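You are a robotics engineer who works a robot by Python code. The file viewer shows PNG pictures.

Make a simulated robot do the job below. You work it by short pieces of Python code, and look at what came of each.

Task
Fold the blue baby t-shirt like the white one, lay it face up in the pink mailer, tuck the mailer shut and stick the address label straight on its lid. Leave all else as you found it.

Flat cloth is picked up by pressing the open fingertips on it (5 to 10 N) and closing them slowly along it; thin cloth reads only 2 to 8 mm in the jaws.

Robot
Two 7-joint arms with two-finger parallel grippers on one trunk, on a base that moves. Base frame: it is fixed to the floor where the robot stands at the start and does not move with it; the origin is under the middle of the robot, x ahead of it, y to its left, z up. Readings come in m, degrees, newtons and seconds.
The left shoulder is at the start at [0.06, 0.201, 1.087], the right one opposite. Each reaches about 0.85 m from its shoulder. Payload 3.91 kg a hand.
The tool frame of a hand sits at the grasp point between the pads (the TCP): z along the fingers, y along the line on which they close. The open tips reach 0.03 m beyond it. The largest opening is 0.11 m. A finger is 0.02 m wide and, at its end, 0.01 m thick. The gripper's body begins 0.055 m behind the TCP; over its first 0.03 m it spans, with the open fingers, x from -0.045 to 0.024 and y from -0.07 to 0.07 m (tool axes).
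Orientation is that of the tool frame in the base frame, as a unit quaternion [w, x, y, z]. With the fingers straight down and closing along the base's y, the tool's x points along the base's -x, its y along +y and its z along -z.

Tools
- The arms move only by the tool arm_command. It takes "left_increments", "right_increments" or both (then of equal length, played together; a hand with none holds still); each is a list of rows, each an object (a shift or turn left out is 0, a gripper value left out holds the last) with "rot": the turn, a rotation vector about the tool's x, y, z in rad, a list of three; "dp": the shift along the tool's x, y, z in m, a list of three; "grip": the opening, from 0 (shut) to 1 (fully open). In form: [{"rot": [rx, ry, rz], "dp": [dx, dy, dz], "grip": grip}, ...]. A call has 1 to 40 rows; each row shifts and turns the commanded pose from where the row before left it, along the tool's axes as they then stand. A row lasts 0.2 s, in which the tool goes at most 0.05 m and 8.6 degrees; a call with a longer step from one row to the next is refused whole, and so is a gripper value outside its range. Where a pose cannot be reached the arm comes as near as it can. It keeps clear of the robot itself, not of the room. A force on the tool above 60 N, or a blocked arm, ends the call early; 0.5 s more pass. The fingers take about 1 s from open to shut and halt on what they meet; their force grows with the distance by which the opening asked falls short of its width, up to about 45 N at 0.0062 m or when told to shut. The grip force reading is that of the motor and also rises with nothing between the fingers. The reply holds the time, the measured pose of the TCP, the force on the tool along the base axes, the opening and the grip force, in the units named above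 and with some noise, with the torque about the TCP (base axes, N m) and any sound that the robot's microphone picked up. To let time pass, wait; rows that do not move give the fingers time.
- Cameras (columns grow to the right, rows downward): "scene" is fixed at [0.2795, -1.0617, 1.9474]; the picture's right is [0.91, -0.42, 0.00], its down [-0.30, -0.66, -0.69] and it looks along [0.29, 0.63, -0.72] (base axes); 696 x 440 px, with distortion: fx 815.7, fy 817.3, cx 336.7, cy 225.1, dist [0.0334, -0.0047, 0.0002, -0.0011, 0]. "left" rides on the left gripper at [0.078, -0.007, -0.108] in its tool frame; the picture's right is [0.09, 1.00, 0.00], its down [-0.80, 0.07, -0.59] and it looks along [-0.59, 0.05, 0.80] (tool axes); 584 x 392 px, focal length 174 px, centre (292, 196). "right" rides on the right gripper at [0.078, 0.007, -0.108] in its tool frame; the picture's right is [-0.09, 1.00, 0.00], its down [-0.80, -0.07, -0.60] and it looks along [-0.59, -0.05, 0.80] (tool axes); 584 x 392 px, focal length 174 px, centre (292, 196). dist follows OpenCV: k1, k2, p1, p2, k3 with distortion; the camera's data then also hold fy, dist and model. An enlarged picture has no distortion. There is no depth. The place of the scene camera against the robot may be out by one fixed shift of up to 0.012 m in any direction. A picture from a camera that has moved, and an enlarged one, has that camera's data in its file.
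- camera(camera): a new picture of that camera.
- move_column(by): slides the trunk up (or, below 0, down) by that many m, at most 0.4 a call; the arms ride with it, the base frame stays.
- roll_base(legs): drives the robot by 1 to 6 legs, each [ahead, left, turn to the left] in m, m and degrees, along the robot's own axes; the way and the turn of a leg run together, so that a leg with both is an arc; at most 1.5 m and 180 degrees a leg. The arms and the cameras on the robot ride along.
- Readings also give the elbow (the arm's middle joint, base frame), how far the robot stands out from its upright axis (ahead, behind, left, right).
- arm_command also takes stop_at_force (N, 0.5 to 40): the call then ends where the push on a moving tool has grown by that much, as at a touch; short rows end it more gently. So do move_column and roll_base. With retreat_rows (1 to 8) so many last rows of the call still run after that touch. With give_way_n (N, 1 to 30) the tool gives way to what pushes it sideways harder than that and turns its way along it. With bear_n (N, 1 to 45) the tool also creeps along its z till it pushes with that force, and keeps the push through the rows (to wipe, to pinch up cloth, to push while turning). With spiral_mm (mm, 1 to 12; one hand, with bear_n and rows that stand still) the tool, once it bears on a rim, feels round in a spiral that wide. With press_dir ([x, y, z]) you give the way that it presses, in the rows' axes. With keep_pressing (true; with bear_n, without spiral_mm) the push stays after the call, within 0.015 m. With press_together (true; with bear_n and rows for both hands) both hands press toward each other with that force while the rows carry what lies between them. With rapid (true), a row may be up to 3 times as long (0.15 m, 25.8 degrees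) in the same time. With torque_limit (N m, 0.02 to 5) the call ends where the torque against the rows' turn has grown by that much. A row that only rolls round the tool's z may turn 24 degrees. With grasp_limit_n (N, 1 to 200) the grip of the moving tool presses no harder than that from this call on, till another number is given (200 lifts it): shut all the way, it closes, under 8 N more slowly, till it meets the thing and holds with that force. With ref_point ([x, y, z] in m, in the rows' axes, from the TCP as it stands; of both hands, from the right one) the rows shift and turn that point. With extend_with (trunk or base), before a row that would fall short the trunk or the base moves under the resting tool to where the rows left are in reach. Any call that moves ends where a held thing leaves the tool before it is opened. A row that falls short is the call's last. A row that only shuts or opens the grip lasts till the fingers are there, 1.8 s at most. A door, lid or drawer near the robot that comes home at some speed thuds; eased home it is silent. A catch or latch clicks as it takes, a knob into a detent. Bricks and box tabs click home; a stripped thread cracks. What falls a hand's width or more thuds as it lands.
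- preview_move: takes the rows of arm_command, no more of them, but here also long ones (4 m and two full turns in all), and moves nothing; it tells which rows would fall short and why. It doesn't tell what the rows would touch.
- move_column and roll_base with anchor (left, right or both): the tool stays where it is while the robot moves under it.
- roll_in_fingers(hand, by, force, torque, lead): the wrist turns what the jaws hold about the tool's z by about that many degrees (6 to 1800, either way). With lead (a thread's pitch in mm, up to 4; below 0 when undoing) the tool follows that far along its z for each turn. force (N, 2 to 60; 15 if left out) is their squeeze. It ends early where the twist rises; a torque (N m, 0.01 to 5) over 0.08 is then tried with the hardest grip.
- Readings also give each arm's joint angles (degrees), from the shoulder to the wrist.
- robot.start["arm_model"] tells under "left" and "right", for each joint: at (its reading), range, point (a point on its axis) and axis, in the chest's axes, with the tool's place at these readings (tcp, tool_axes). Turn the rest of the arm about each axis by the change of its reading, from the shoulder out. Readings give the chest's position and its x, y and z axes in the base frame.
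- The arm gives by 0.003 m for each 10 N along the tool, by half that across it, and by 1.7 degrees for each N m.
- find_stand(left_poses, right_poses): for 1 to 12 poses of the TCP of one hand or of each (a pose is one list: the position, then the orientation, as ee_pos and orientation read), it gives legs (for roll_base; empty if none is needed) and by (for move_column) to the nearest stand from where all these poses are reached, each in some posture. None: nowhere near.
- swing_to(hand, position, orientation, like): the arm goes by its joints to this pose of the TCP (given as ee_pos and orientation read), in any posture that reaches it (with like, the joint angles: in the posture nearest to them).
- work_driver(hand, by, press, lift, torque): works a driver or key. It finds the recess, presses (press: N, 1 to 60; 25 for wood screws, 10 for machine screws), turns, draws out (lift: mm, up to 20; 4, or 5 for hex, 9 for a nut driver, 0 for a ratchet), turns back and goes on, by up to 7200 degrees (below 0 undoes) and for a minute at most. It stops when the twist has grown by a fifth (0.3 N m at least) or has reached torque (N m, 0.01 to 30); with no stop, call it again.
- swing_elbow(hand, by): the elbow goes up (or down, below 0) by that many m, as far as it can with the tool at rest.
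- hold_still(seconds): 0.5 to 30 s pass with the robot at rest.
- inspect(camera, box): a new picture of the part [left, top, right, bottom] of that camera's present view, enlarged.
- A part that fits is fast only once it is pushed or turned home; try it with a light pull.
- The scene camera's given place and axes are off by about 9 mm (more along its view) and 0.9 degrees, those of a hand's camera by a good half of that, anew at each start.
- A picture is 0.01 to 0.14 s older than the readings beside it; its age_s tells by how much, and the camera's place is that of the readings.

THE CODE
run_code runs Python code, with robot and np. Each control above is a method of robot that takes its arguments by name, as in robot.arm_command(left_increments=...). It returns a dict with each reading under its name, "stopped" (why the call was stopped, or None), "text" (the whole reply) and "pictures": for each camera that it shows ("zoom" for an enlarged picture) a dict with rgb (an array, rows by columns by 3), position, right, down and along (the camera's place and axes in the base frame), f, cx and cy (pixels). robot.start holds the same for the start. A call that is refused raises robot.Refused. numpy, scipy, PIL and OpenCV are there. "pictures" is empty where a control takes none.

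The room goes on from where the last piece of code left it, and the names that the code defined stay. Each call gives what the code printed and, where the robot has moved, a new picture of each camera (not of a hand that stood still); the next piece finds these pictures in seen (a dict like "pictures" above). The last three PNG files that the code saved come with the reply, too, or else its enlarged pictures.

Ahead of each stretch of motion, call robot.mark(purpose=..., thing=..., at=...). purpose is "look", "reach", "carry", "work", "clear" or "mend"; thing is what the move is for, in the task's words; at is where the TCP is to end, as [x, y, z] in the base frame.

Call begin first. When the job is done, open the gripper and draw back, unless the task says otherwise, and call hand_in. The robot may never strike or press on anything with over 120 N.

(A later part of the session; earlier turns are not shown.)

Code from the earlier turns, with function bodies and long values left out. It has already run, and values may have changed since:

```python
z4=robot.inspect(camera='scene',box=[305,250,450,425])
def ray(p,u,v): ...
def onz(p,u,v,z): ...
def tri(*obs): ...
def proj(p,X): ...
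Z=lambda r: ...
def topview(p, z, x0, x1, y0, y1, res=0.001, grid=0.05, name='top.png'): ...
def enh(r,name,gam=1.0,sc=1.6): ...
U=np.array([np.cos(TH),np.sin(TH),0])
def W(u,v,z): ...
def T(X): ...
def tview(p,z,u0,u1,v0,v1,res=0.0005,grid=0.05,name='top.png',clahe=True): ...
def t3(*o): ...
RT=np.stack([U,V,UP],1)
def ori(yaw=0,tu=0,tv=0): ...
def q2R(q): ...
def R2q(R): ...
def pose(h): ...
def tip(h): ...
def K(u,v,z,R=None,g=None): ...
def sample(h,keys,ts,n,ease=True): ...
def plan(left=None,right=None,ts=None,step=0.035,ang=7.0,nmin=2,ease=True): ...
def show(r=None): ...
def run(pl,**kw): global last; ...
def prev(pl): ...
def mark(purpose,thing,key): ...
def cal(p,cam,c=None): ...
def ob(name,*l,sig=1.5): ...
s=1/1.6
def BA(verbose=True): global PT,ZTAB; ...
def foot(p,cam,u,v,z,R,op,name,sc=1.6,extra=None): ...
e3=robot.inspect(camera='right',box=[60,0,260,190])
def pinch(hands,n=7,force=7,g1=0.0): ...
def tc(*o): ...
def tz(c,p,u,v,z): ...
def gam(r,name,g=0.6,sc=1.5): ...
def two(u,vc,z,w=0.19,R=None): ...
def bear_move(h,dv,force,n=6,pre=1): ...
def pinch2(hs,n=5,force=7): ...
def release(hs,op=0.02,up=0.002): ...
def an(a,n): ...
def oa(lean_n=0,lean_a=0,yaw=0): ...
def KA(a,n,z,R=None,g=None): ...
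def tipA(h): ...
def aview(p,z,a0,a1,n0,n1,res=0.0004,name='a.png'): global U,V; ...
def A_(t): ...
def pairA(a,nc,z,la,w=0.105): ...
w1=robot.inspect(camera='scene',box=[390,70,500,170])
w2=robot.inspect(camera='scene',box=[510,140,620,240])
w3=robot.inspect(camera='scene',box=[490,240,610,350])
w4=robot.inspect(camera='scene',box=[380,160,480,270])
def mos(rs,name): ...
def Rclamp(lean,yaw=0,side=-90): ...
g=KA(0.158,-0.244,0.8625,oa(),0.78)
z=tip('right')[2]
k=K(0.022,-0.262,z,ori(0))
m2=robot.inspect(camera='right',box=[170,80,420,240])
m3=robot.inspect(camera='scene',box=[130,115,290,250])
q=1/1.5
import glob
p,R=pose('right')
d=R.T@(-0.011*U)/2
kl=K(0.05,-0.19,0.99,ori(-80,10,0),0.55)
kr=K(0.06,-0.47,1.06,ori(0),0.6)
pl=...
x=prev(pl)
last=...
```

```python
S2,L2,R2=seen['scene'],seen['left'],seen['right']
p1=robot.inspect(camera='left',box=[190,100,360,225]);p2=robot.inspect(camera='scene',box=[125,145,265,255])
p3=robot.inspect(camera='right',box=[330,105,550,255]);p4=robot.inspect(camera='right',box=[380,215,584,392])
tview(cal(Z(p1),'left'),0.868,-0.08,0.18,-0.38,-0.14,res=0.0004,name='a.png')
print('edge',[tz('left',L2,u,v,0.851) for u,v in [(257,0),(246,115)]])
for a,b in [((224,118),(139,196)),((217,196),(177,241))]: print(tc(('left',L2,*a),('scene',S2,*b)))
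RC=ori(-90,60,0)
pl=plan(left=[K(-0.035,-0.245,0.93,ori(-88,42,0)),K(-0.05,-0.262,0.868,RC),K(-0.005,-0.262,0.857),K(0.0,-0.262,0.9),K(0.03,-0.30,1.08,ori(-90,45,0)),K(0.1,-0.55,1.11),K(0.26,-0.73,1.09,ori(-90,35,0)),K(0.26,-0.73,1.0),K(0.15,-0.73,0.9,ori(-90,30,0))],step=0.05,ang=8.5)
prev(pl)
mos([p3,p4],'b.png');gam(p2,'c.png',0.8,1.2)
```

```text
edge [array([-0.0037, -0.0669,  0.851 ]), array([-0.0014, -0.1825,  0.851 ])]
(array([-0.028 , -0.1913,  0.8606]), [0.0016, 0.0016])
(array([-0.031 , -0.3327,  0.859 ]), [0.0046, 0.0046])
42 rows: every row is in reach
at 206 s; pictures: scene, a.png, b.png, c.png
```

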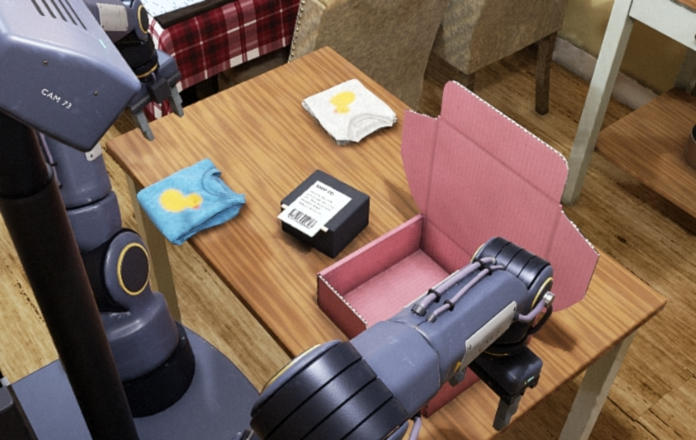

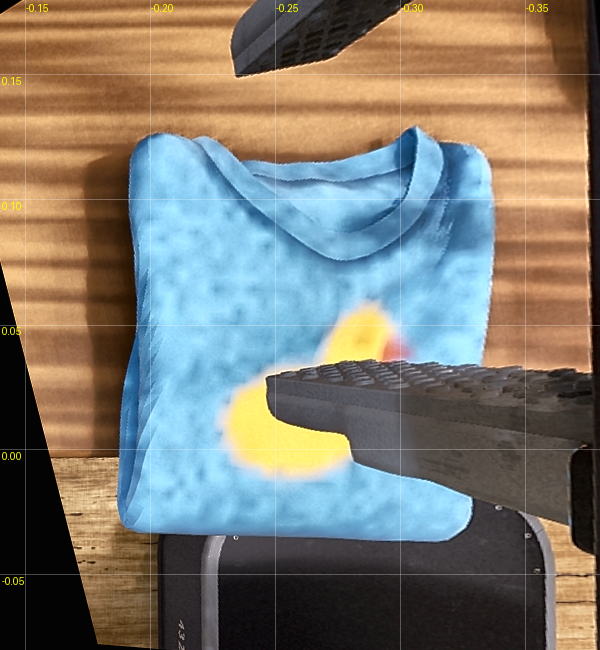

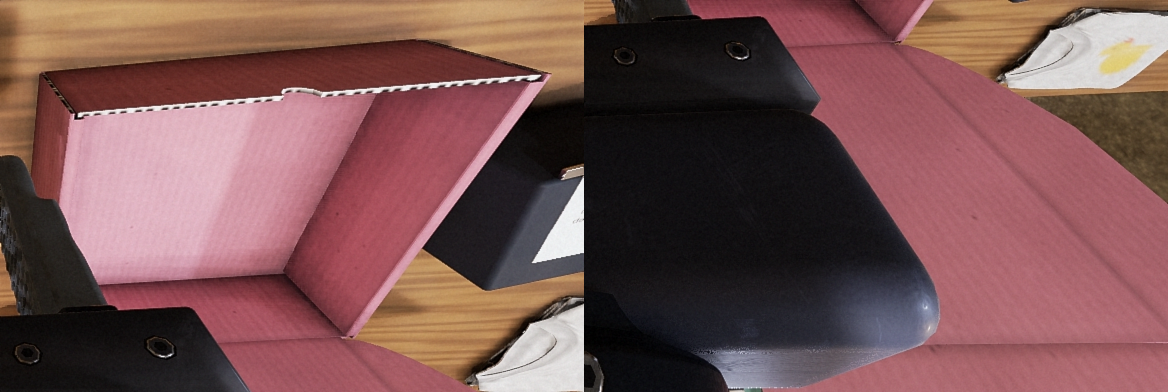

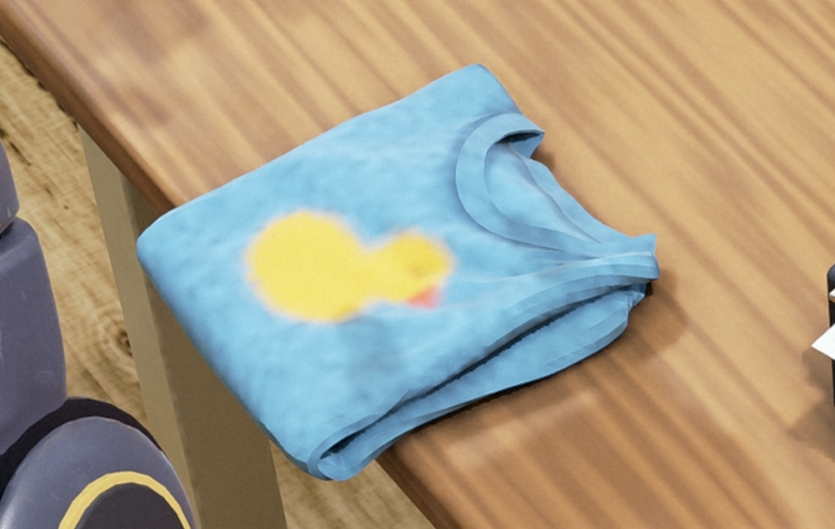

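```python
g=K(-0.006,-0.262,0.857,RC,0.55)
mark('reach','blue baby t-shirt',g)
pl=plan(left=[K(-0.04,-0.245,0.935,ori(-88,42,0)),K(-0.052,-0.262,0.866,RC),g],step=0.028,ang=6);prev(pl);run(pl)
p1=robot.inspect(camera='left',box=[190,60,420,260]);p2=robot.inspect(camera='scene',box=[105,145,255,265]);gam(p1,'a.png',0.8,1.3);gam(p2,'b.png',0.8,1.2)
```

```text
15 rows: every row is in reach
t 211.5 stopped None
  left tip [-0.0055 -0.2624  0.857 ] z [ 0.866   0.0042 -0.5   ] y [0.5    0.0012 0.8661] F [2.3835 1.3889 0.9   ] open 0.0612 gf 0.0 q [-35.3, -73.8, -104.5, 130.0, -46.6, 8.9, -155.4]
  right tip [ 0.063  -0.9659  1.0592] z [-0.0022 -0.0018 -1.    ] y [-0.0044  1.     -0.0018] F [-0.292  0.069 -0.1  ] open 0.0666 gf 0.1 q [-36.6, -1.0, -31.3, 114.7, -22.0, 69.7, 13.9]
   ["left joints allow a turn about the tool's z of: [40.0, -360.0]"]
at 212 s; pictures: scene, left, a.png, b.png
```

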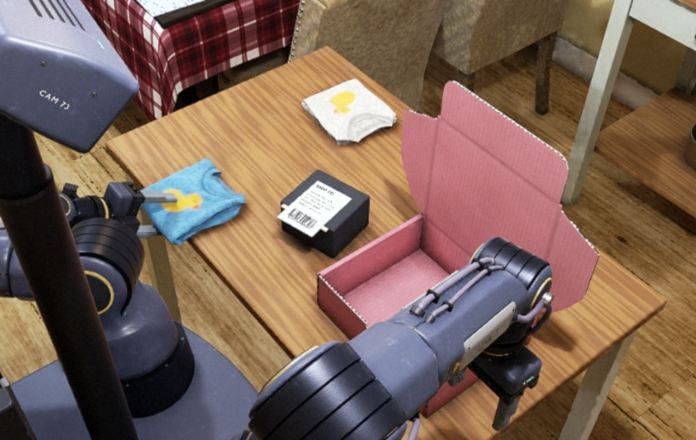

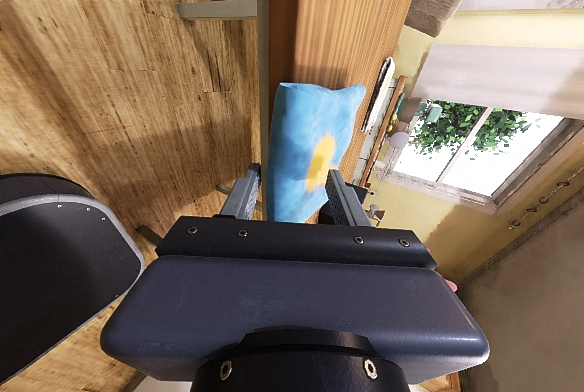

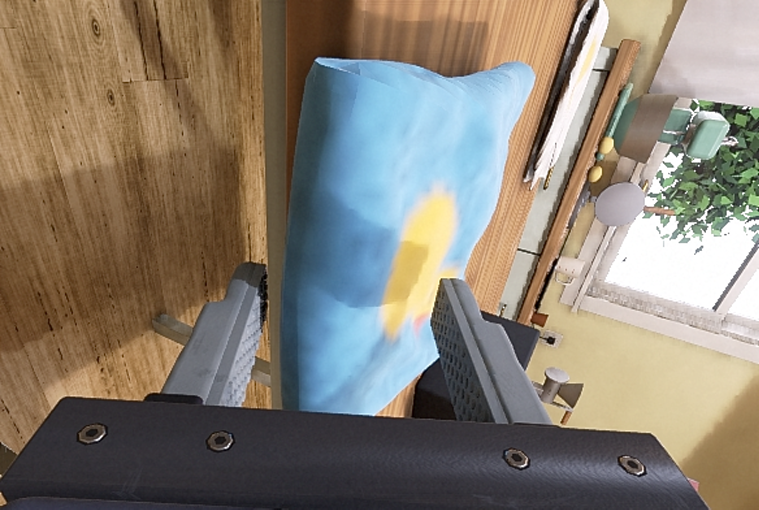

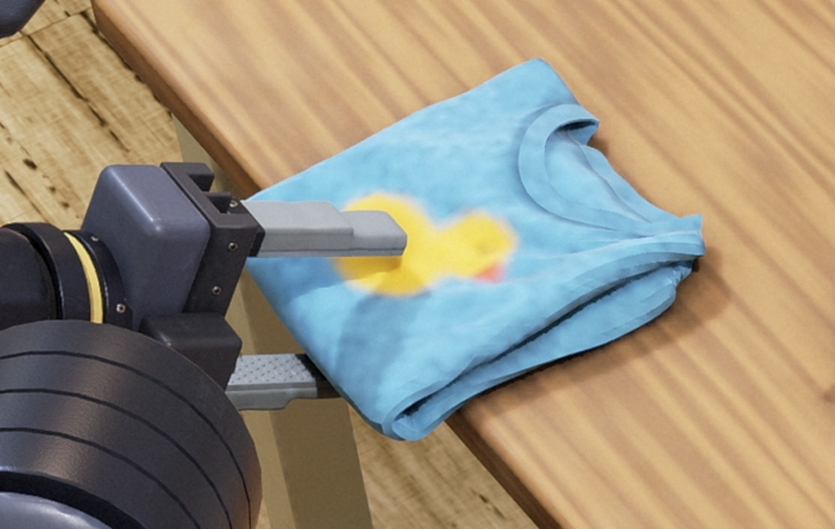

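```python
run({'left_increments':[{'grip':0.3},{'grip':0.0},{}]},grasp_limit_n=20)
print('elbow',T(last['left_elbow']),'chest',T(last['chest position']))
pl=plan(left=[K(0.0,-0.262,0.9),K(0.04,-0.28,1.06,ori(-90,40,0)),K(0.1,-0.55,1.11),K(0.24,-0.73,1.09,ori(-90,35,0)),K(0.24,-0.73,1.0),K(0.15,-0.73,0.9,ori(-90,30,0))],step=0.05,ang=8.5)
prev(pl)
p1=robot.inspect(camera='left',box=[190,60,420,260]);gam(p1,'a.png',0.8,1.3)
```

```text
t 219.4 stopped None
  left tip [-0.005  -0.2628  0.8576] z [ 0.8701  0.0018 -0.4929] y [0.4929 0.0015 0.8701] F [2.5551 1.2456 3.5   ] open 0.0062 gf 21.0 q [-35.2, -74.6, -104.2, 129.8, -46.9, 9.4, -155.5]
  right tip [ 0.063  -0.9661  1.0592] z [-0.0022 -0.0018 -1.    ] y [-0.0044  1.     -0.0018] F [-0.1946  0.046   0.    ] open 0.0666 gf 0.0 q [-36.6, -1.0, -31.3, 114.7, -22.0, 69.6, 13.9]
   ["left joints allow a turn about the tool's z of: [40.0, -360.0]"]
elbow [-0.4877 -0.3112  1.107 ] chest [-0.2779 -0.7172  1.087 ]
32 rows: every row is in reach
at 220 s; pictures: scene, left, a.png
```

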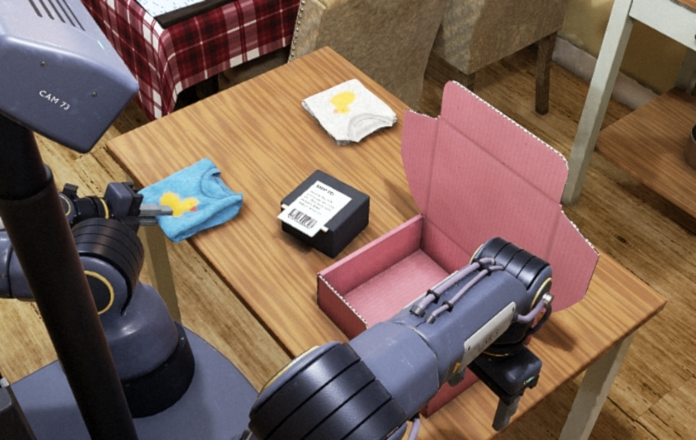

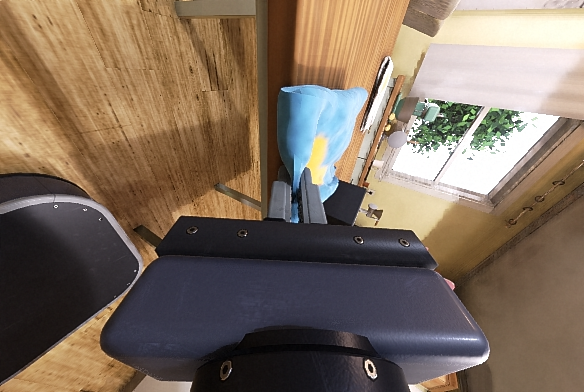

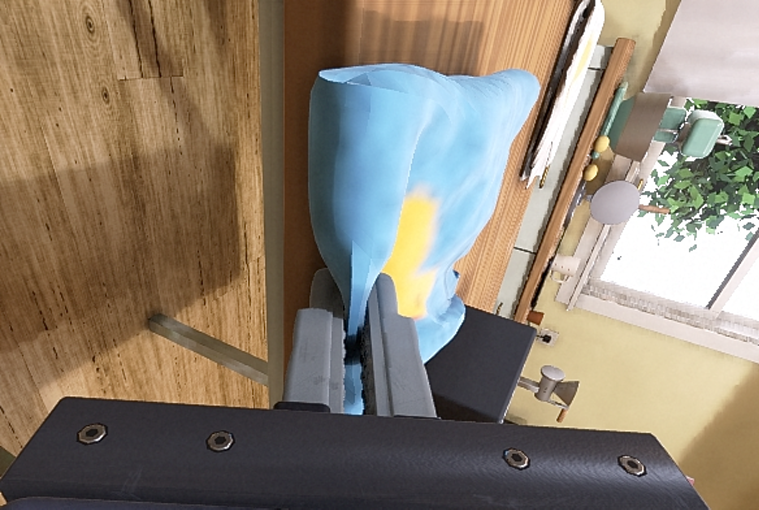

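```python
k=K(0.21,-0.73,1.06,ori(-90,40,0))
pl=plan(left=[K(0.0,-0.262,0.9),K(0.04,-0.275,1.02,ori(-90,48,0)),K(0.05,-0.40,1.105,ori(-90,42,0)),K(0.10,-0.64,1.11,ori(-90,40,0)),k],step=0.035,ang=6)
x=prev(pl)
if 'every row' in x['text']:
    mark('carry','blue baby t-shirt',k);run(pl);print('elbow',T(last['left_elbow']))
    p1=robot.inspect(camera='left',box=[130,20,480,260]);p2=robot.inspect(camera='scene',box=[320,140,520,330]);gam(p1,'a.png',0.8,1.3);gam(p2,'b.png',0.8,1.2)
    p3=robot.inspect(camera='right',box=[340,110,584,392]);gam(p3,'c.png',0.8,1.3)
```

```text
31 rows: every row is in reach
t 229.9 stopped None
  left tip [ 0.211  -0.7324  1.0561] z [ 0.6399  0.002  -0.7685] y [ 0.7685 -0.0039  0.6399] F [1.5182 0.7714 0.1   ] open 0.0059 gf 19.5 q [98.6, -40.6, 127.6, 107.9, -18.9, 24.5, -39.3]
  right tip [ 0.0641 -0.9674  1.0585] z [-0.004   0.0005 -1.    ] y [-0.0044  1.      0.0005] F [0.0177 0.5096 0.1   ] open 0.0666 gf 0.1 q [-36.6, -1.0, -31.3, 114.7, -22.0, 69.6, 13.9]
   ["left joints allow a turn about the tool's z of: [150.0, -90.0]"]
elbow [-0.1852 -0.6313  1.403 ]
at 231 s; pictures: scene, left, a.png, b.png, c.png
```

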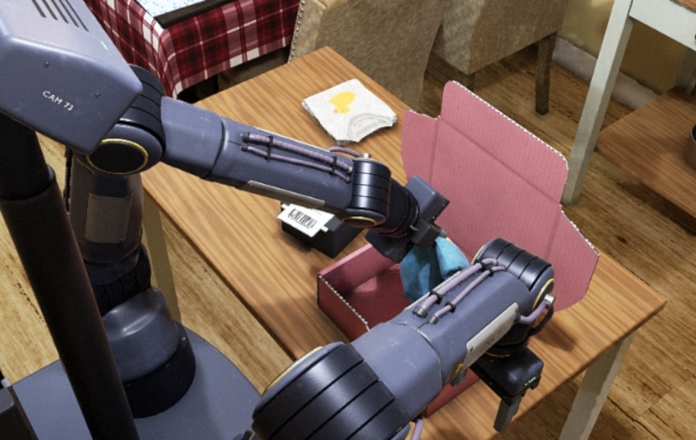

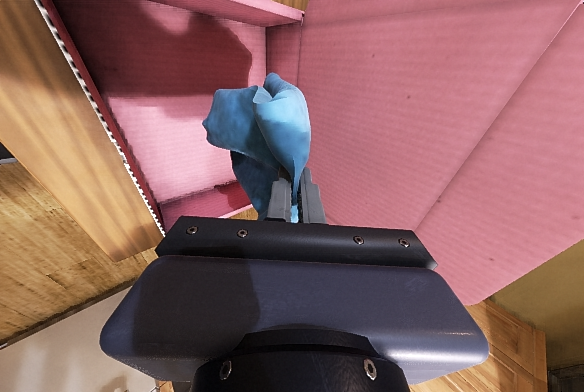

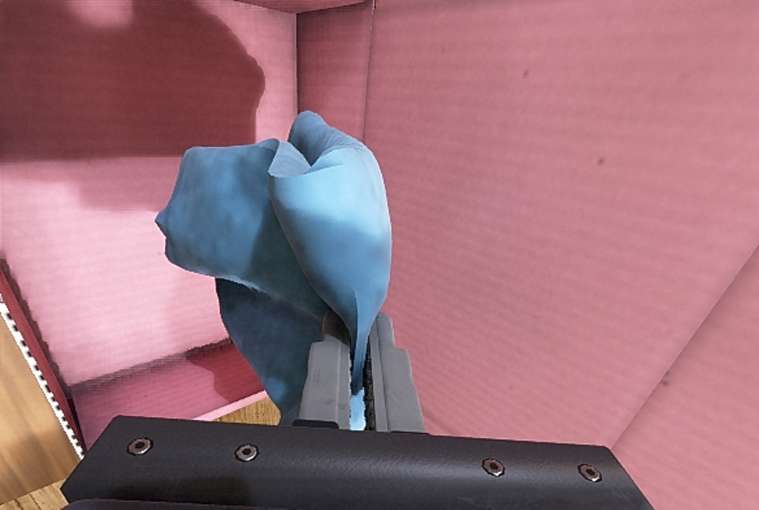

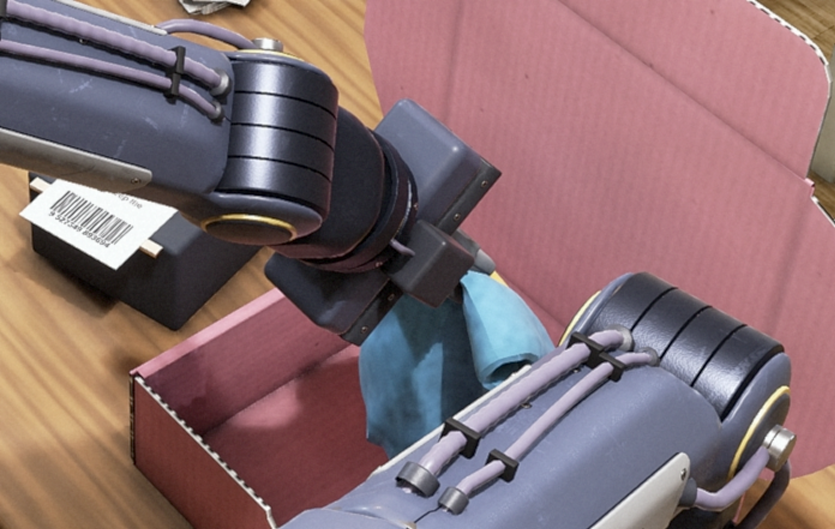

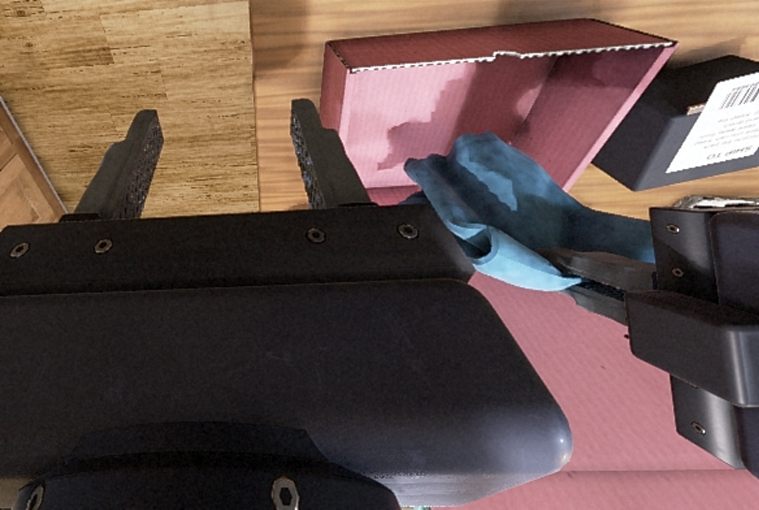

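```python
k=K(0.155,-0.73,0.905,ori(-90,32,0))
pl=plan(left=[K(0.268,-0.73,1.022,ori(-90,40,0)),K(0.25,-0.73,0.99,ori(-90,40,0)),K(0.2,-0.73,0.945,ori(-90,40,0)),k],step=0.02,ang=5)
x=prev(pl)
if 'every row' in x['text']:
    mark('carry','blue baby t-shirt',k);run(pl)
    p1=robot.inspect(camera='left',box=[170,40,480,260]);p2=robot.inspect(camera='scene',box=[310,190,510,350]);gam(p1,'a.png',0.8,1.3);gam(p2,'b.png',0.8,1.2)
    p3=robot.inspect(camera='right',box=[335,110,545,250]);gam(p3,'c.png',0.8,1.5)
```

```text
17 rows: every row is in reach
t 235.6 stopped None
  left tip [ 0.1539 -0.7279  0.9061] z [ 0.5245  0.0006 -0.8514] y [0.8514 0.0004 0.5245] F [1.5695 0.5538 0.1   ] open 0.0059 gf 18.4 q [104.3, -55.2, 135.8, 119.7, -9.2, 5.7, -37.6]
  right tip [ 0.0641 -0.9674  1.0585] z [-0.004   0.0005 -1.    ] y [-0.0044  1.      0.0005] F [-0.1026  0.4353 -0.2   ] open 0.0666 gf 0.0 q [-36.6, -0.9, -31.3, 114.7, -22.0, 69.6, 13.9]
   ["left joints allow a turn about the tool's z of: [190.0, -290.0]"]
at 236 s; pictures: scene, left, a.png, b.png, c.png
```

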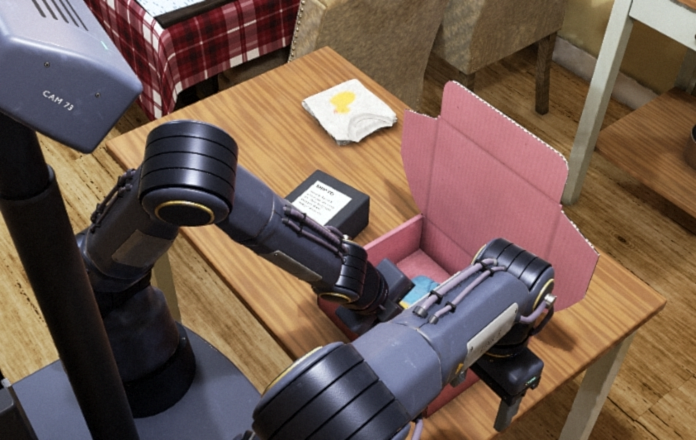

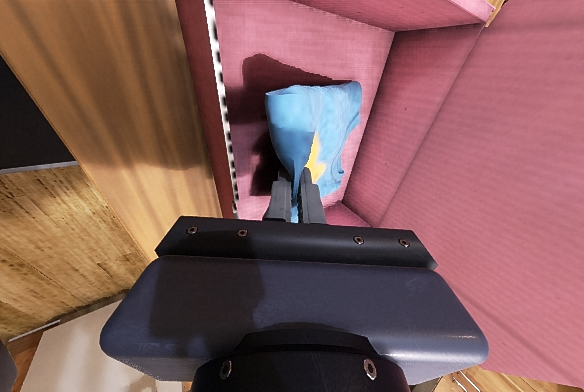

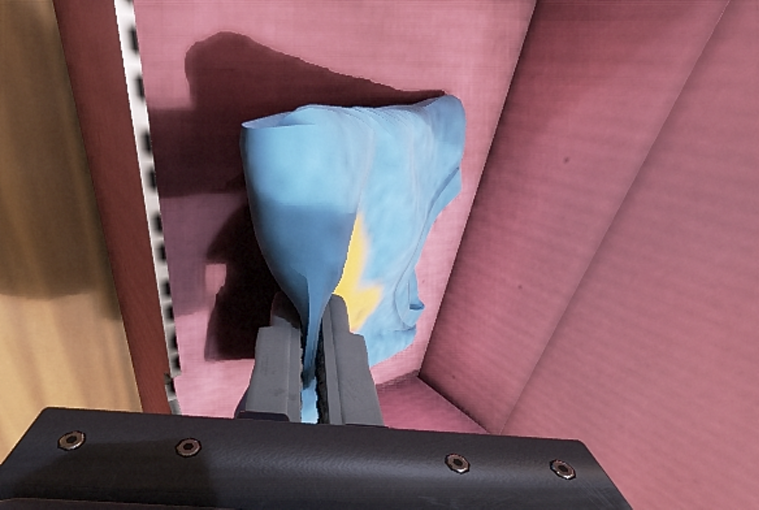

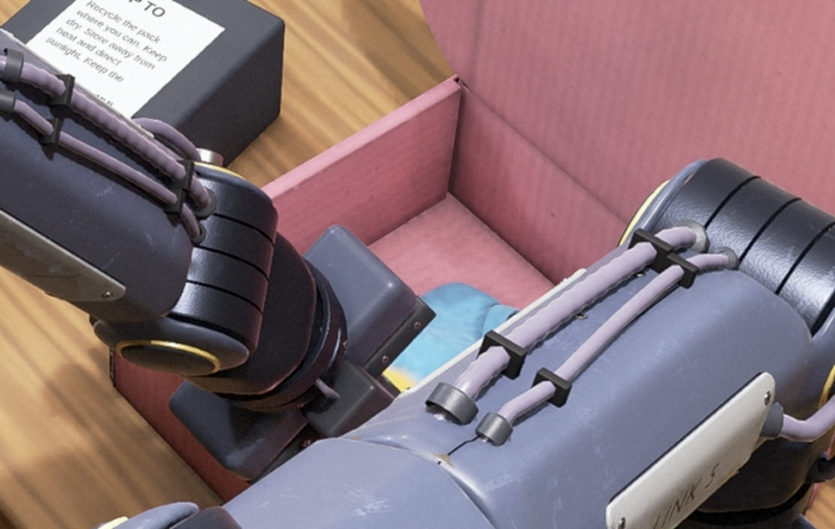

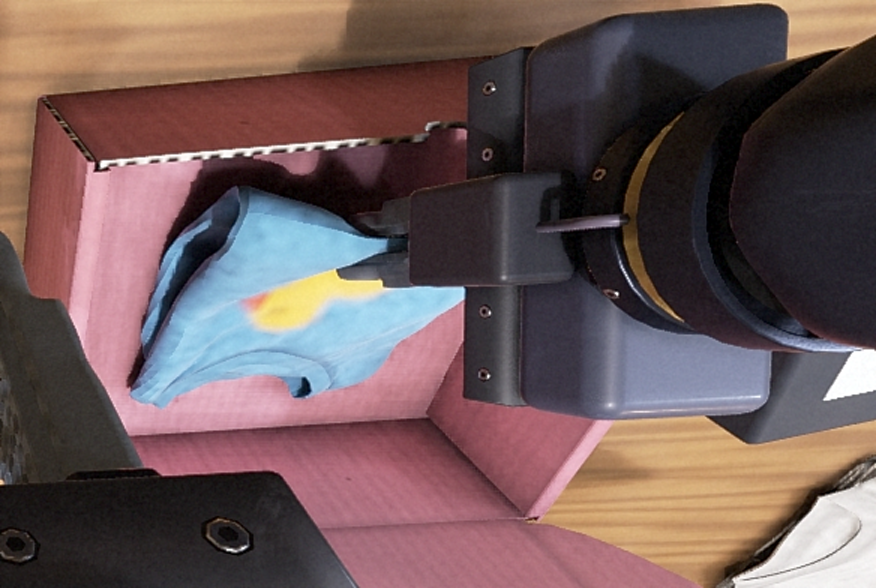

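```python
k=K(0.147,-0.729,0.886,ori(-90,20,0))
mark('carry','blue baby t-shirt',k);run(plan(left=[k],step=0.012,ang=4))
k=K(0.11,-0.62,1.05,ori(-90,20,0),0.4)
mark('clear','blue baby t-shirt',k)
run({'left_increments':[{'grip':0.22}]})
run(plan(left=[K(0.136,-0.729,0.925,ori(-90,20,0)),K(0.125,-0.72,0.98),k],step=0.025))
p1=robot.inspect(camera='left',box=[170,40,480,260]);gam(p1,'a.png',0.8,1.3)
p3=robot.inspect(camera='right',box=[335,110,545,250]);gam(p3,'c.png',0.8,1.5)
tview(cal(Z(p3),'right'),0.87,0.08,0.34,-0.88,-0.58,res=0.0004,name='b.png');
```

```text
t 237.8 stopped None
  left tip [ 0.1473 -0.7295  0.8864] z [ 0.3441 -0.006  -0.9389] y [0.9389 0.0036 0.3441] F [1.4032 0.2848 0.1   ] open 0.0059 gf 18.4 q [116.7, -51.8, 146.0, 113.9, -5.4, 16.5, -47.3]
  right tip [ 0.064  -0.9674  1.0585] z [-0.004   0.0005 -1.    ] y [-0.0044  1.      0.0005] F [ 0.092   0.3893 -0.4   ] open 0.0666 gf 0.1 q [-36.6, -1.0, -31.3, 114.9, -22.0, 69.5, 13.9]
   ["left joints allow a turn about the tool's z of: [130.0, -280.0]"]
t 238.6 stopped None
  left tip [ 0.1473 -0.7296  0.8866] z [ 0.3429 -0.0045 -0.9393] y [0.9394 0.0033 0.3429] F [ 1.2828  0.2105 -0.1   ] open 0.0238 gf 0.2 q [116.7, -51.8, 146.0, 113.8, -5.4, 16.6, -47.3]
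  right tip [ 0.064  -0.9674  1.0585] z [-0.004   0.0005 -1.    ] y [-0.0044  1.      0.0005] F [ 0.092   0.3893 -0.2   ] open 0.0666 gf 0.1 q [-36.6, -1.0, -31.3, 114.9, -22.0, 69.5, 13.9]
   ["left joints allow a turn about the tool's z of: [130.0, -280.0]"]
t 241.7 stopped None
  left tip [ 0.1093 -0.6198  1.0495] z [ 0.3408  0.0001 -0.9401] y [ 0.9401 -0.0048  0.3408] F [1.0882 0.2565 0.1   ] open 0.0449 gf 0.1 q [87.2, -21.3, 109.5, 120.3, -8.8, 41.8, -62.8]
  right tip [ 0.064  -0.9669  1.0587] z [-0.004   0.0005 -1.    ] y [-0.0044  1.      0.0005] F [-0.0973  0.023   0.    ] open 0.0666 gf 0.1 q [-36.6, -0.9, -31.3, 114.8, -22.0, 69.5, 13.9]
   ["left joints allow a turn about the tool's z of: [130.0, -100.0]"]
at 242 s; pictures: scene, left, a.png, c.png, b.png
```

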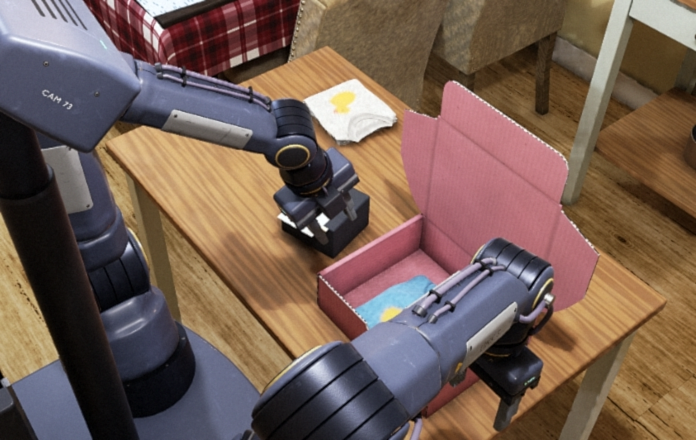

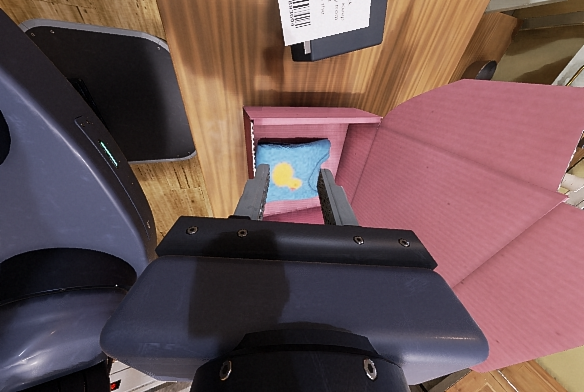

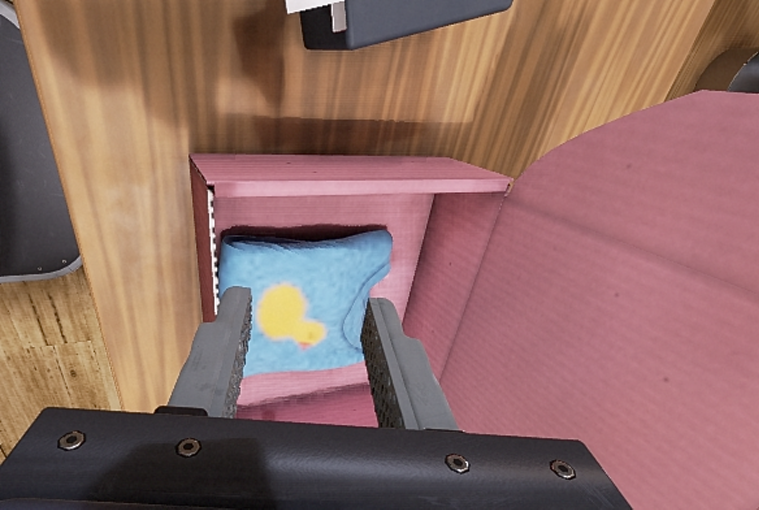

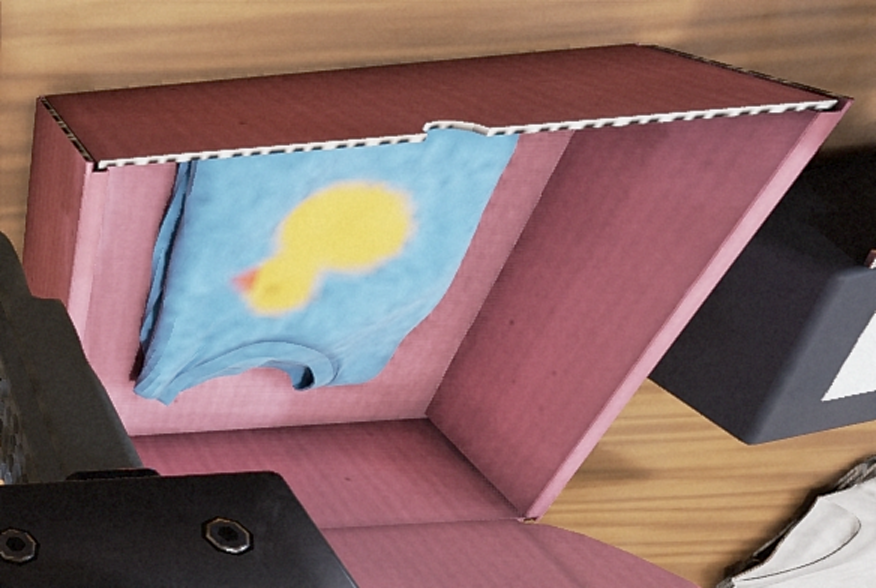

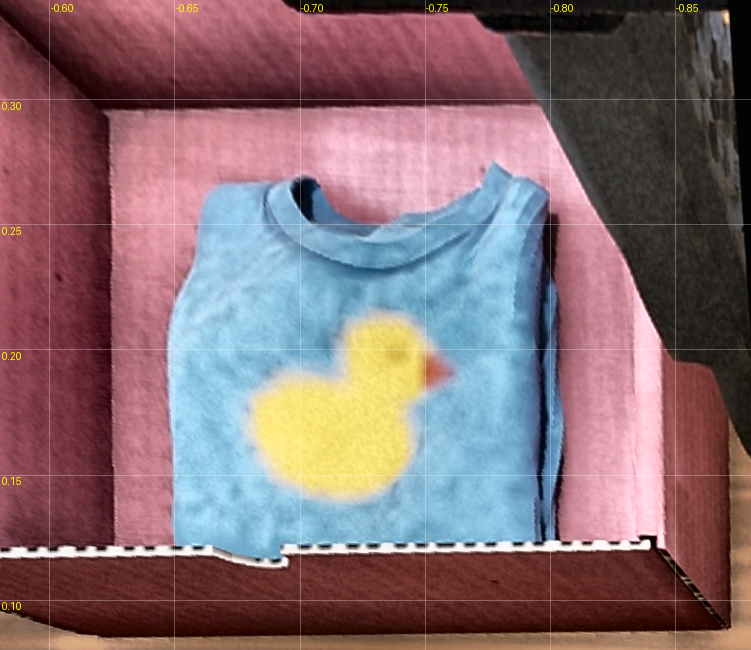

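```python
S3,L3,R3=seen['scene'],seen['left'],seen['right']
r1=robot.inspect(camera='left',box=[240,125,350,210]);gam(r1,'a.png',0.9,1.5)
tview(cal(Z(r1),'left'),0.874,0.08,0.34,-0.88,-0.58,res=0.0004,name='b.png');
r2=robot.inspect(camera='left',box=[350,60,584,260]);r3=robot.inspect(camera='left',box=[420,180,584,392]);r4=robot.inspect(camera='left',box=[230,90,400,150])
mos([r2,r3],'c.png')
```

```text
at 242 s; pictures: a.png, b.png, c.png
```

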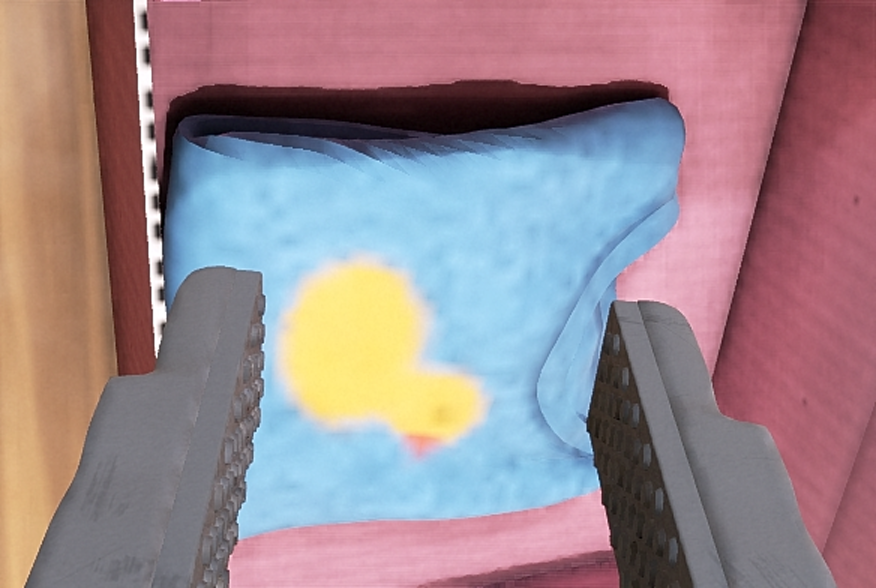

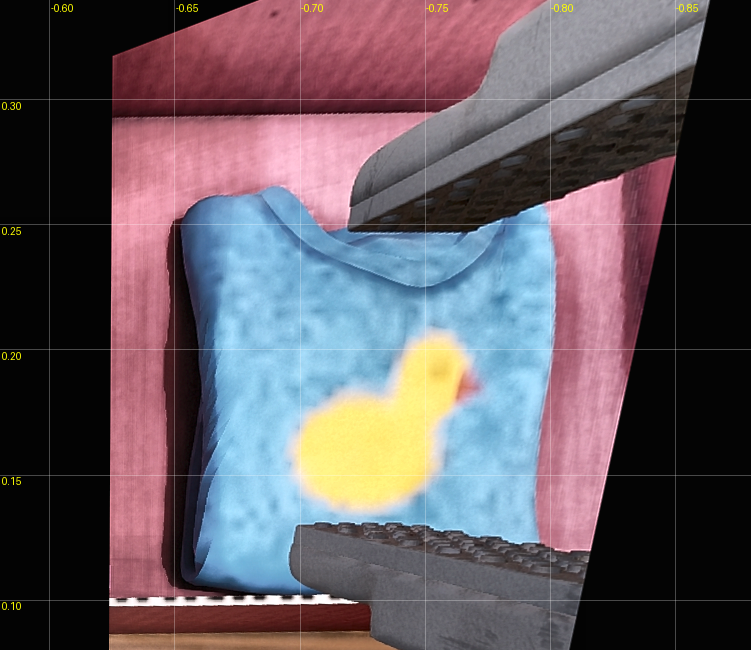

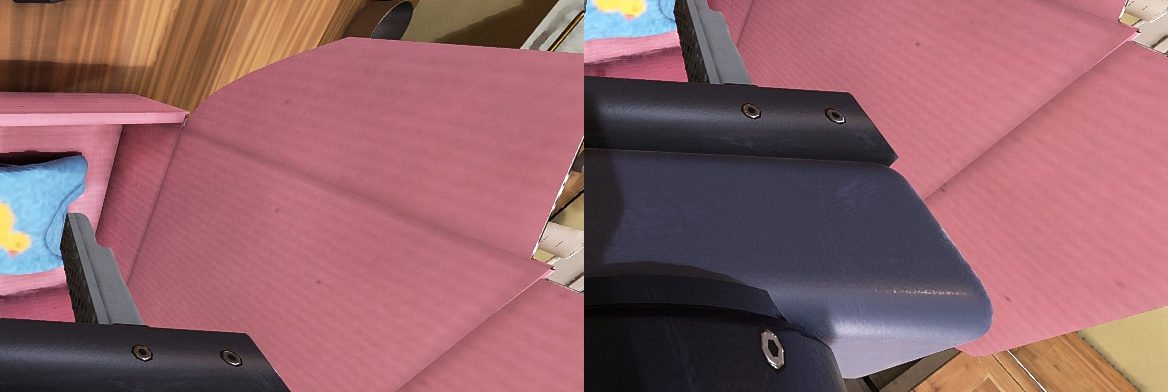

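```python
ob('wingLknee',('scene',Z(w1),153,360),('left',Z(r2),349,38),('right',Z(p4),494,128),sig=4)
ob('lidTL',('scene',Z(w1),320,203),('left',Z(r2),553,266),sig=2.5)
ob('hingeL',('scene',Z(w4),316,216),('left',Z(r2),187,117),('right',Z(p4),313,42),('right',Z(p3),530/1.5,519/1.5),sig=3)
ob('mFLt',('scene',Z(z4),196,61),('right',Z(p3),852/1.5,99/1.5),('left',Z(p1),207/1.3,183/1.3),sig=2)
ob('mFRt',('scene',Z(z4),484,347),('right',Z(p3),91/1.5,162/1.5),sig=2)
ob('mFLb',('left',Z(p1),190/1.3,155/1.3),('right',Z(p3),645/1.5,44/1.5),sig=3)
ob('mFRb',('right',Z(p3),39/1.5,97/1.5),sig=2)
ob('notchL',('right',Z(p3),487/1.5,131/1.5),sig=2);ob('notchR',('right',Z(p3),426/1.5,137/1.5),sig=2)
ob('inBL',('scene',Z(w4),303,357),('right',Z(p3),427/1.5,418/1.5),sig=2)
ob('labC',('right',Z(e3),323,239));ob('labD',('right',Z(e3),181,305))
ob('tNR',('right',R2,301,84),sig=1.2)
BA()
HL=T(PT['hingeL']);TL=T(PT['lidTL'])
print('lid len',np.linalg.norm((TL-HL)[[0,2]]),'angle',np.degrees(np.arctan2(TL[2]-HL[2],HL[0]-TL[0])))
def onplane(c,p,u,v,P0,N):
    o,d=ray(cal(p,c),u,v);o=T(o);d=RT.T@d;return o+d*((P0-o)@N)/(d@N)
ld=(TL-HL)*[1,0,1];ld/=np.linalg.norm(ld);ln=np.array([-ld[2],0,ld[0]])
for n,(pp,u,v) in dict(wLtop=(w1,170,174),wLroot=(w1,313,215),flapL=(w1,343,85),flapTopL=(w1,385,49),flapTopR=(w2,315,55),flapR=(w2,361,130),lidTR=(w2,335,287),wRroot=(w2,335,313),wRtop=(w3,546,60),wRknee=(w3,486,231),hingeR=(w3,297,286),wLknee=(w1,153,360)).items():
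    X=onplane('scene',Z(pp),u,v,HL,ln);print(n,X,'s',round((X-HL)@ld,4))
```

```text
scene [-0.1194 -0.165  -0.7172] [0.0007 0.0022 0.0087]
left [ 0.1996 -0.1242 -0.0717] [-0.0008  0.0001 -0.0048]
right [-0.2304  0.0802 -0.3526] [ 0.0015 -0.0031 -0.0043]
table z 0.8494636741679489
hemtop [ 0.2119 -0.3363  0.8842] [0.3, 0.1, 0.2]
hingeL [ 0.3139 -0.5978  0.9321] [0.4, 0.1, 0.2, 0.2]
inBL [ 0.303 -0.61   0.86 ] [0.2, 0.3]
labA [ 0.1147 -0.4454  0.9229] [0.0, 0.3, 0.5, 0.2, 0.5]
labB [ 0.1351 -0.5188  0.9227] [0.1, 0.1]
labC [ 0.2251 -0.4148  0.9236] [0.2, 0.8, 0.3, 0.3, 0.3]
labD [ 0.2455 -0.488   0.9238] [0.5, 0.1, 0.3]
lidTL [ 0.3159 -0.6057  1.1512] [0.1, 0.1]
mFLb [ 0.0898 -0.5967  0.8499] [0.8, 0.7, 0.6, 0.6]
mFLt [ 0.0889 -0.5976  0.9333] [0.2, 0.2, 0.2]
mFRb [ 0.093  -0.8648  0.8492] [0.6, 0.6, 0.2]
mFRt [ 0.0927 -0.8655  0.9335] [0.5, 0.5]
notchL [ 0.0916 -0.7204  0.9319] [0.5, 0.2, 0.3]
notchR [ 0.092  -0.7423  0.932 ] [0.4, 0.0, 0.4]
slL [ 0.143  -0.1854  0.8563] [0.3, 0.1, 0.4, 0.3, 0.2]
slR [ 0.1161 -0.2624  0.851 ] [0.1, 0.3, 0.5, 0.7, 0.3]
tFL [0.5564 0.0021 0.8493] [0.3, 1.3, 0.4]
tFR [ 0.5669 -0.9445  0.8495] [0.0]
tNL [-0.0052 -0.0025  0.8494] [0.4, 0.4, 0.4]
tNR [ 0.0064 -0.9429  0.8492] [0.8, 3.3, 1.2]
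wcol [ 0.396  -0.3124  0.8548] [0.6, 0.2, 1.1]
wingLknee [ 0.3114 -0.5333  1.0292] [0.7, 0.8, 0.4]
lid len 0.21915931898215588 angle 90.51576896253907
wLtop [ 0.3156 -0.5304  1.1161] s 0.1841
wLroot [ 0.3159 -0.6032  1.1443] s 0.2122
flapL [ 0.3164 -0.6091  1.2034] s 0.2713
flapTopL [ 0.3166 -0.6255  1.2277] s 0.2957
flapTopR [ 0.3166 -0.8234  1.2308] s 0.2987
flapR [ 0.3165 -0.8453  1.2168] s 0.2847
lidTR [ 0.316  -0.852   1.1567] s 0.2246
wRroot [ 0.3159 -0.8546  1.1474] s 0.2154
wRtop [ 0.3157 -0.9273  1.1231] s 0.191
wRknee [ 0.3149 -0.9284  1.0336] s 0.1015
hingeR [ 0.314  -0.8638  0.9354] s 0.0033
wLknee [ 0.3148 -0.5306  1.0269] s 0.0948
at 242 s; pictures: none, as the robot has not moved
```

```python
g=K(0.175,-0.728,0.868,ori(0),0.7);kl=K(0.24,-0.53,1.19,ori(-90,8,0),0.35)
pl=plan(left=[K(0.15,-0.53,1.12,ori(-90,15,0),0.35),K(0.22,-0.525,1.18,ori(-90,10,0)),kl],right=[K(0.14,-0.79,1.01,ori(0),0.7),K(0.174,-0.729,0.93),g],step=0.03)
x=prev(pl)
if 'every row' in x['text']:
    mark('reach','blue baby t-shirt',g);run(pl)
    run({'right_increments':[{}]*2},bear_n=3)
    mark('carry','blue baby t-shirt',K(0.197,-0.728,0.864))
    bear_move('right',[0.023,0,0],2.5,n=5,pre=0)
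    p3=robot.inspect(camera='right',box=[120,40,470,240]);gam(p3,'c.png',0.8,1.5)
```

```text
17 rows: every row is in reach
t 246.2 stopped None
  left tip [ 0.2399 -0.5298  1.1911] z [ 0.1436  0.0017 -0.9896] y [ 0.9896 -0.0006  0.1436] F [ 0.8246  0.0106 -0.2   ] open 0.0387 gf 0.0 q [125.7, -35.4, 112.3, 67.3, 13.5, 86.1, -97.2]
  right tip [ 0.1755 -0.7274  0.8683] z [ 0.0037 -0.0024 -1.    ] y [-0.0024  1.     -0.0025] F [-0.0513  0.2176  1.9   ] open 0.0755 gf 0.2 q [-37.5, 52.3, -17.5, 96.4, -6.8, 41.5, 31.3]
   ["left joints allow a turn about the tool's z of: [80.0, -290.0]", "right joints allow a turn about the tool's z of: [190.0, -240.0]"]
t 247.0 stopped None
  left tip [ 0.2399 -0.5298  1.1909] z [ 0.1436  0.0017 -0.9896] y [ 0.9896 -0.0006  0.1436] F [ 0.8015 -0.0867 -0.1   ] open 0.0387 gf 0.1 q [125.7, -35.4, 112.3, 67.3, 13.5, 86.1, -97.2]
  right tip [ 0.1752 -0.7273  0.8674] z [ 0.0037 -0.0024 -1.    ] y [-0.0044  1.     -0.0025] F [ 0.3893 -0.092   2.1   ] open 0.0755 gf 0.1 q [-37.5, 52.4, -17.5, 96.4, -6.8, 41.3, 31.3]
   ["right joints allow a turn about the tool's z of: [190.0, -240.0]"]
t 248.5 stopped None
  left tip [ 0.2398 -0.5298  1.191 ] z [ 0.1436  0.0017 -0.9896] y [ 0.9896 -0.0006  0.1436] F [ 0.8015 -0.0867 -0.1   ] open 0.0387 gf 0.0 q [125.7, -35.4, 112.3, 67.3, 13.5, 86.1, -97.2]
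  right tip [ 0.1976 -0.727   0.8671] z [-0.0002 -0.002  -1.    ] y [-0.0044  1.     -0.002 ] F [-1.6031  0.1734  2.4   ] open 0.0755 gf 0.0 q [-35.4, 54.4, -17.0, 91.3, -6.6, 44.1, 29.6]
   ["right joints allow a turn about the tool's z of: [190.0, -240.0]"]
at 249 s; pictures: scene, right, left, c.png
```

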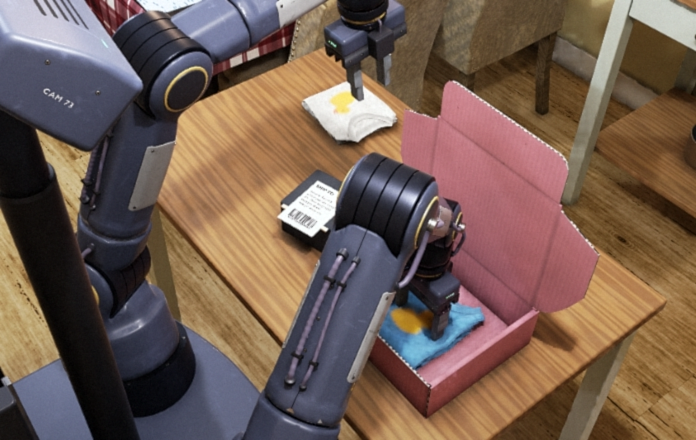

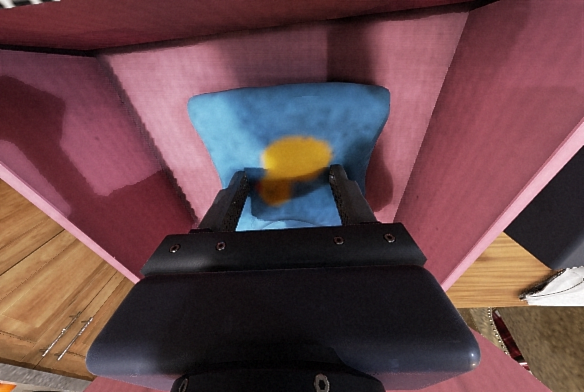

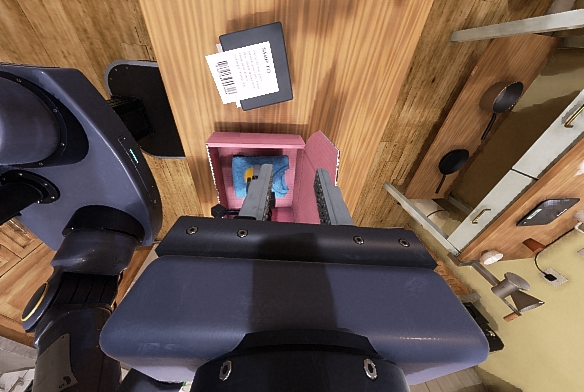

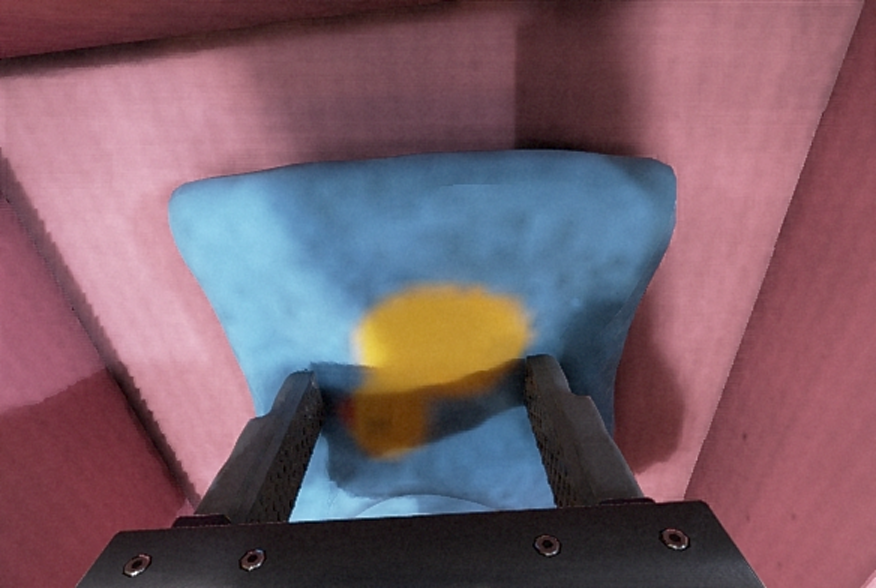

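```python
print('shirt fold end',tz('right',seen['right'],295,84,0.865))
s1=robot.inspect(camera='left',box=[190,10,360,225]);gam(s1,'a.png',0.9,1.6)
BOX=dict(H=np.array([0.3155,-0.7316,0.933]),yaw=0.85,half=0.1225,L=0.219)
def bx():
    a=np.radians(BOX['yaw']);return np.array([np.cos(a),np.sin(a),0]),np.array([-np.sin(a),np.cos(a),0]),np.array([0,0,1.])
def lidax(th):
    bu,bv,bz=bx();t=np.radians(th);return -np.cos(t)*bu+np.sin(t)*bz,-np.sin(t)*bu-np.cos(t)*bz,bv
def wing(side,th,ph,beta=5,s_=0.168,w=0.054,g=None,du=0):
    es,en,bv=lidax(th);f=np.radians(ph);b=np.radians(beta)
    ew=np.cos(f)*side*bv+np.sin(f)*en
    P=BOX['H']+side*BOX['half']*bv+s_*es+w*ew+[du,0,0]
    z=-(np.cos(b)*es+np.sin(b)*ew);x=np.cos(b)*ew-np.sin(b)*es;y=np.cross(z,x)
    return K(*P,RT@np.stack([x,y,z],1),g)
for du in (0,0.05,0.09):
    kl=[wing(1,90,0,s_=0.23,du=du),wing(1,90,0,du=du)]+[wing(1,90,p_,du=du) for p_ in (50,100)]+[wing(1,t_,97,du=du) for t_ in (70,50,30)]
    kr=[K(0.22+du,-0.85,1.08,ori(45)),wing(-1,90,0,du=du)]+[wing(-1,90,p_,du=du) for p_ in (50,100)]+[wing(-1,t_,97,du=du) for t_ in (70,50,30)]
    print(du,end=' ');prev(plan(left=kl,right=kr,step=0.07,ang=14))
```

```text
shirt fold end [ 0.1248 -0.7173  0.865 ]
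0 24 rows: left hand would fall short: row 3, 4, 5, 6, 7, 8, 9, 10, 11, 12, 13, 21, 22, 23, 24 (row 3: joint 1 at its end (1 is at the shoulder); short by 0.02 m and 2.0 degrees; another posture of the arm reaches the last pose; with extend_with the robot looks for a place from which the rows are in reach)
0.05 24 rows: left hand would fall short: row 2, 3, 4, 5, 6, 7, 8, 9, 10, 11, 12, 13, 14, 15, 16, 17, 22, 24 (row 2: joint 1 at its end (1 is at the shoulder); short by 0.019 m and 1.0 degrees; another posture of the arm reaches the last pose; with extend_with the robot looks for a place from which the rows are in reach)
0.09 24 rows: left hand would fall short: row 2, 3, 4, 5, 6, 7, 8, 9, 10, 11, 12, 13, 14, 15, 16, 17, 18, 22, 24 (row 2: joint 1 at its end (1 is at the shoulder); short by 0.031 m and 1.0 degrees; another posture of the arm reaches the last pose; with extend_with the robot looks for a place from which the rows are in reach)
right hand would fall short: row 9, 10, 11, 22 (row 9: joint 4 at its end (1 is at the shoulder); short by 0.01 m and 3.0 degrees; another posture of the arm reaches the last pose; with extend_with the robot looks for a place from which the rows are in reach)
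at 249 s; pictures: scene, a.png
```

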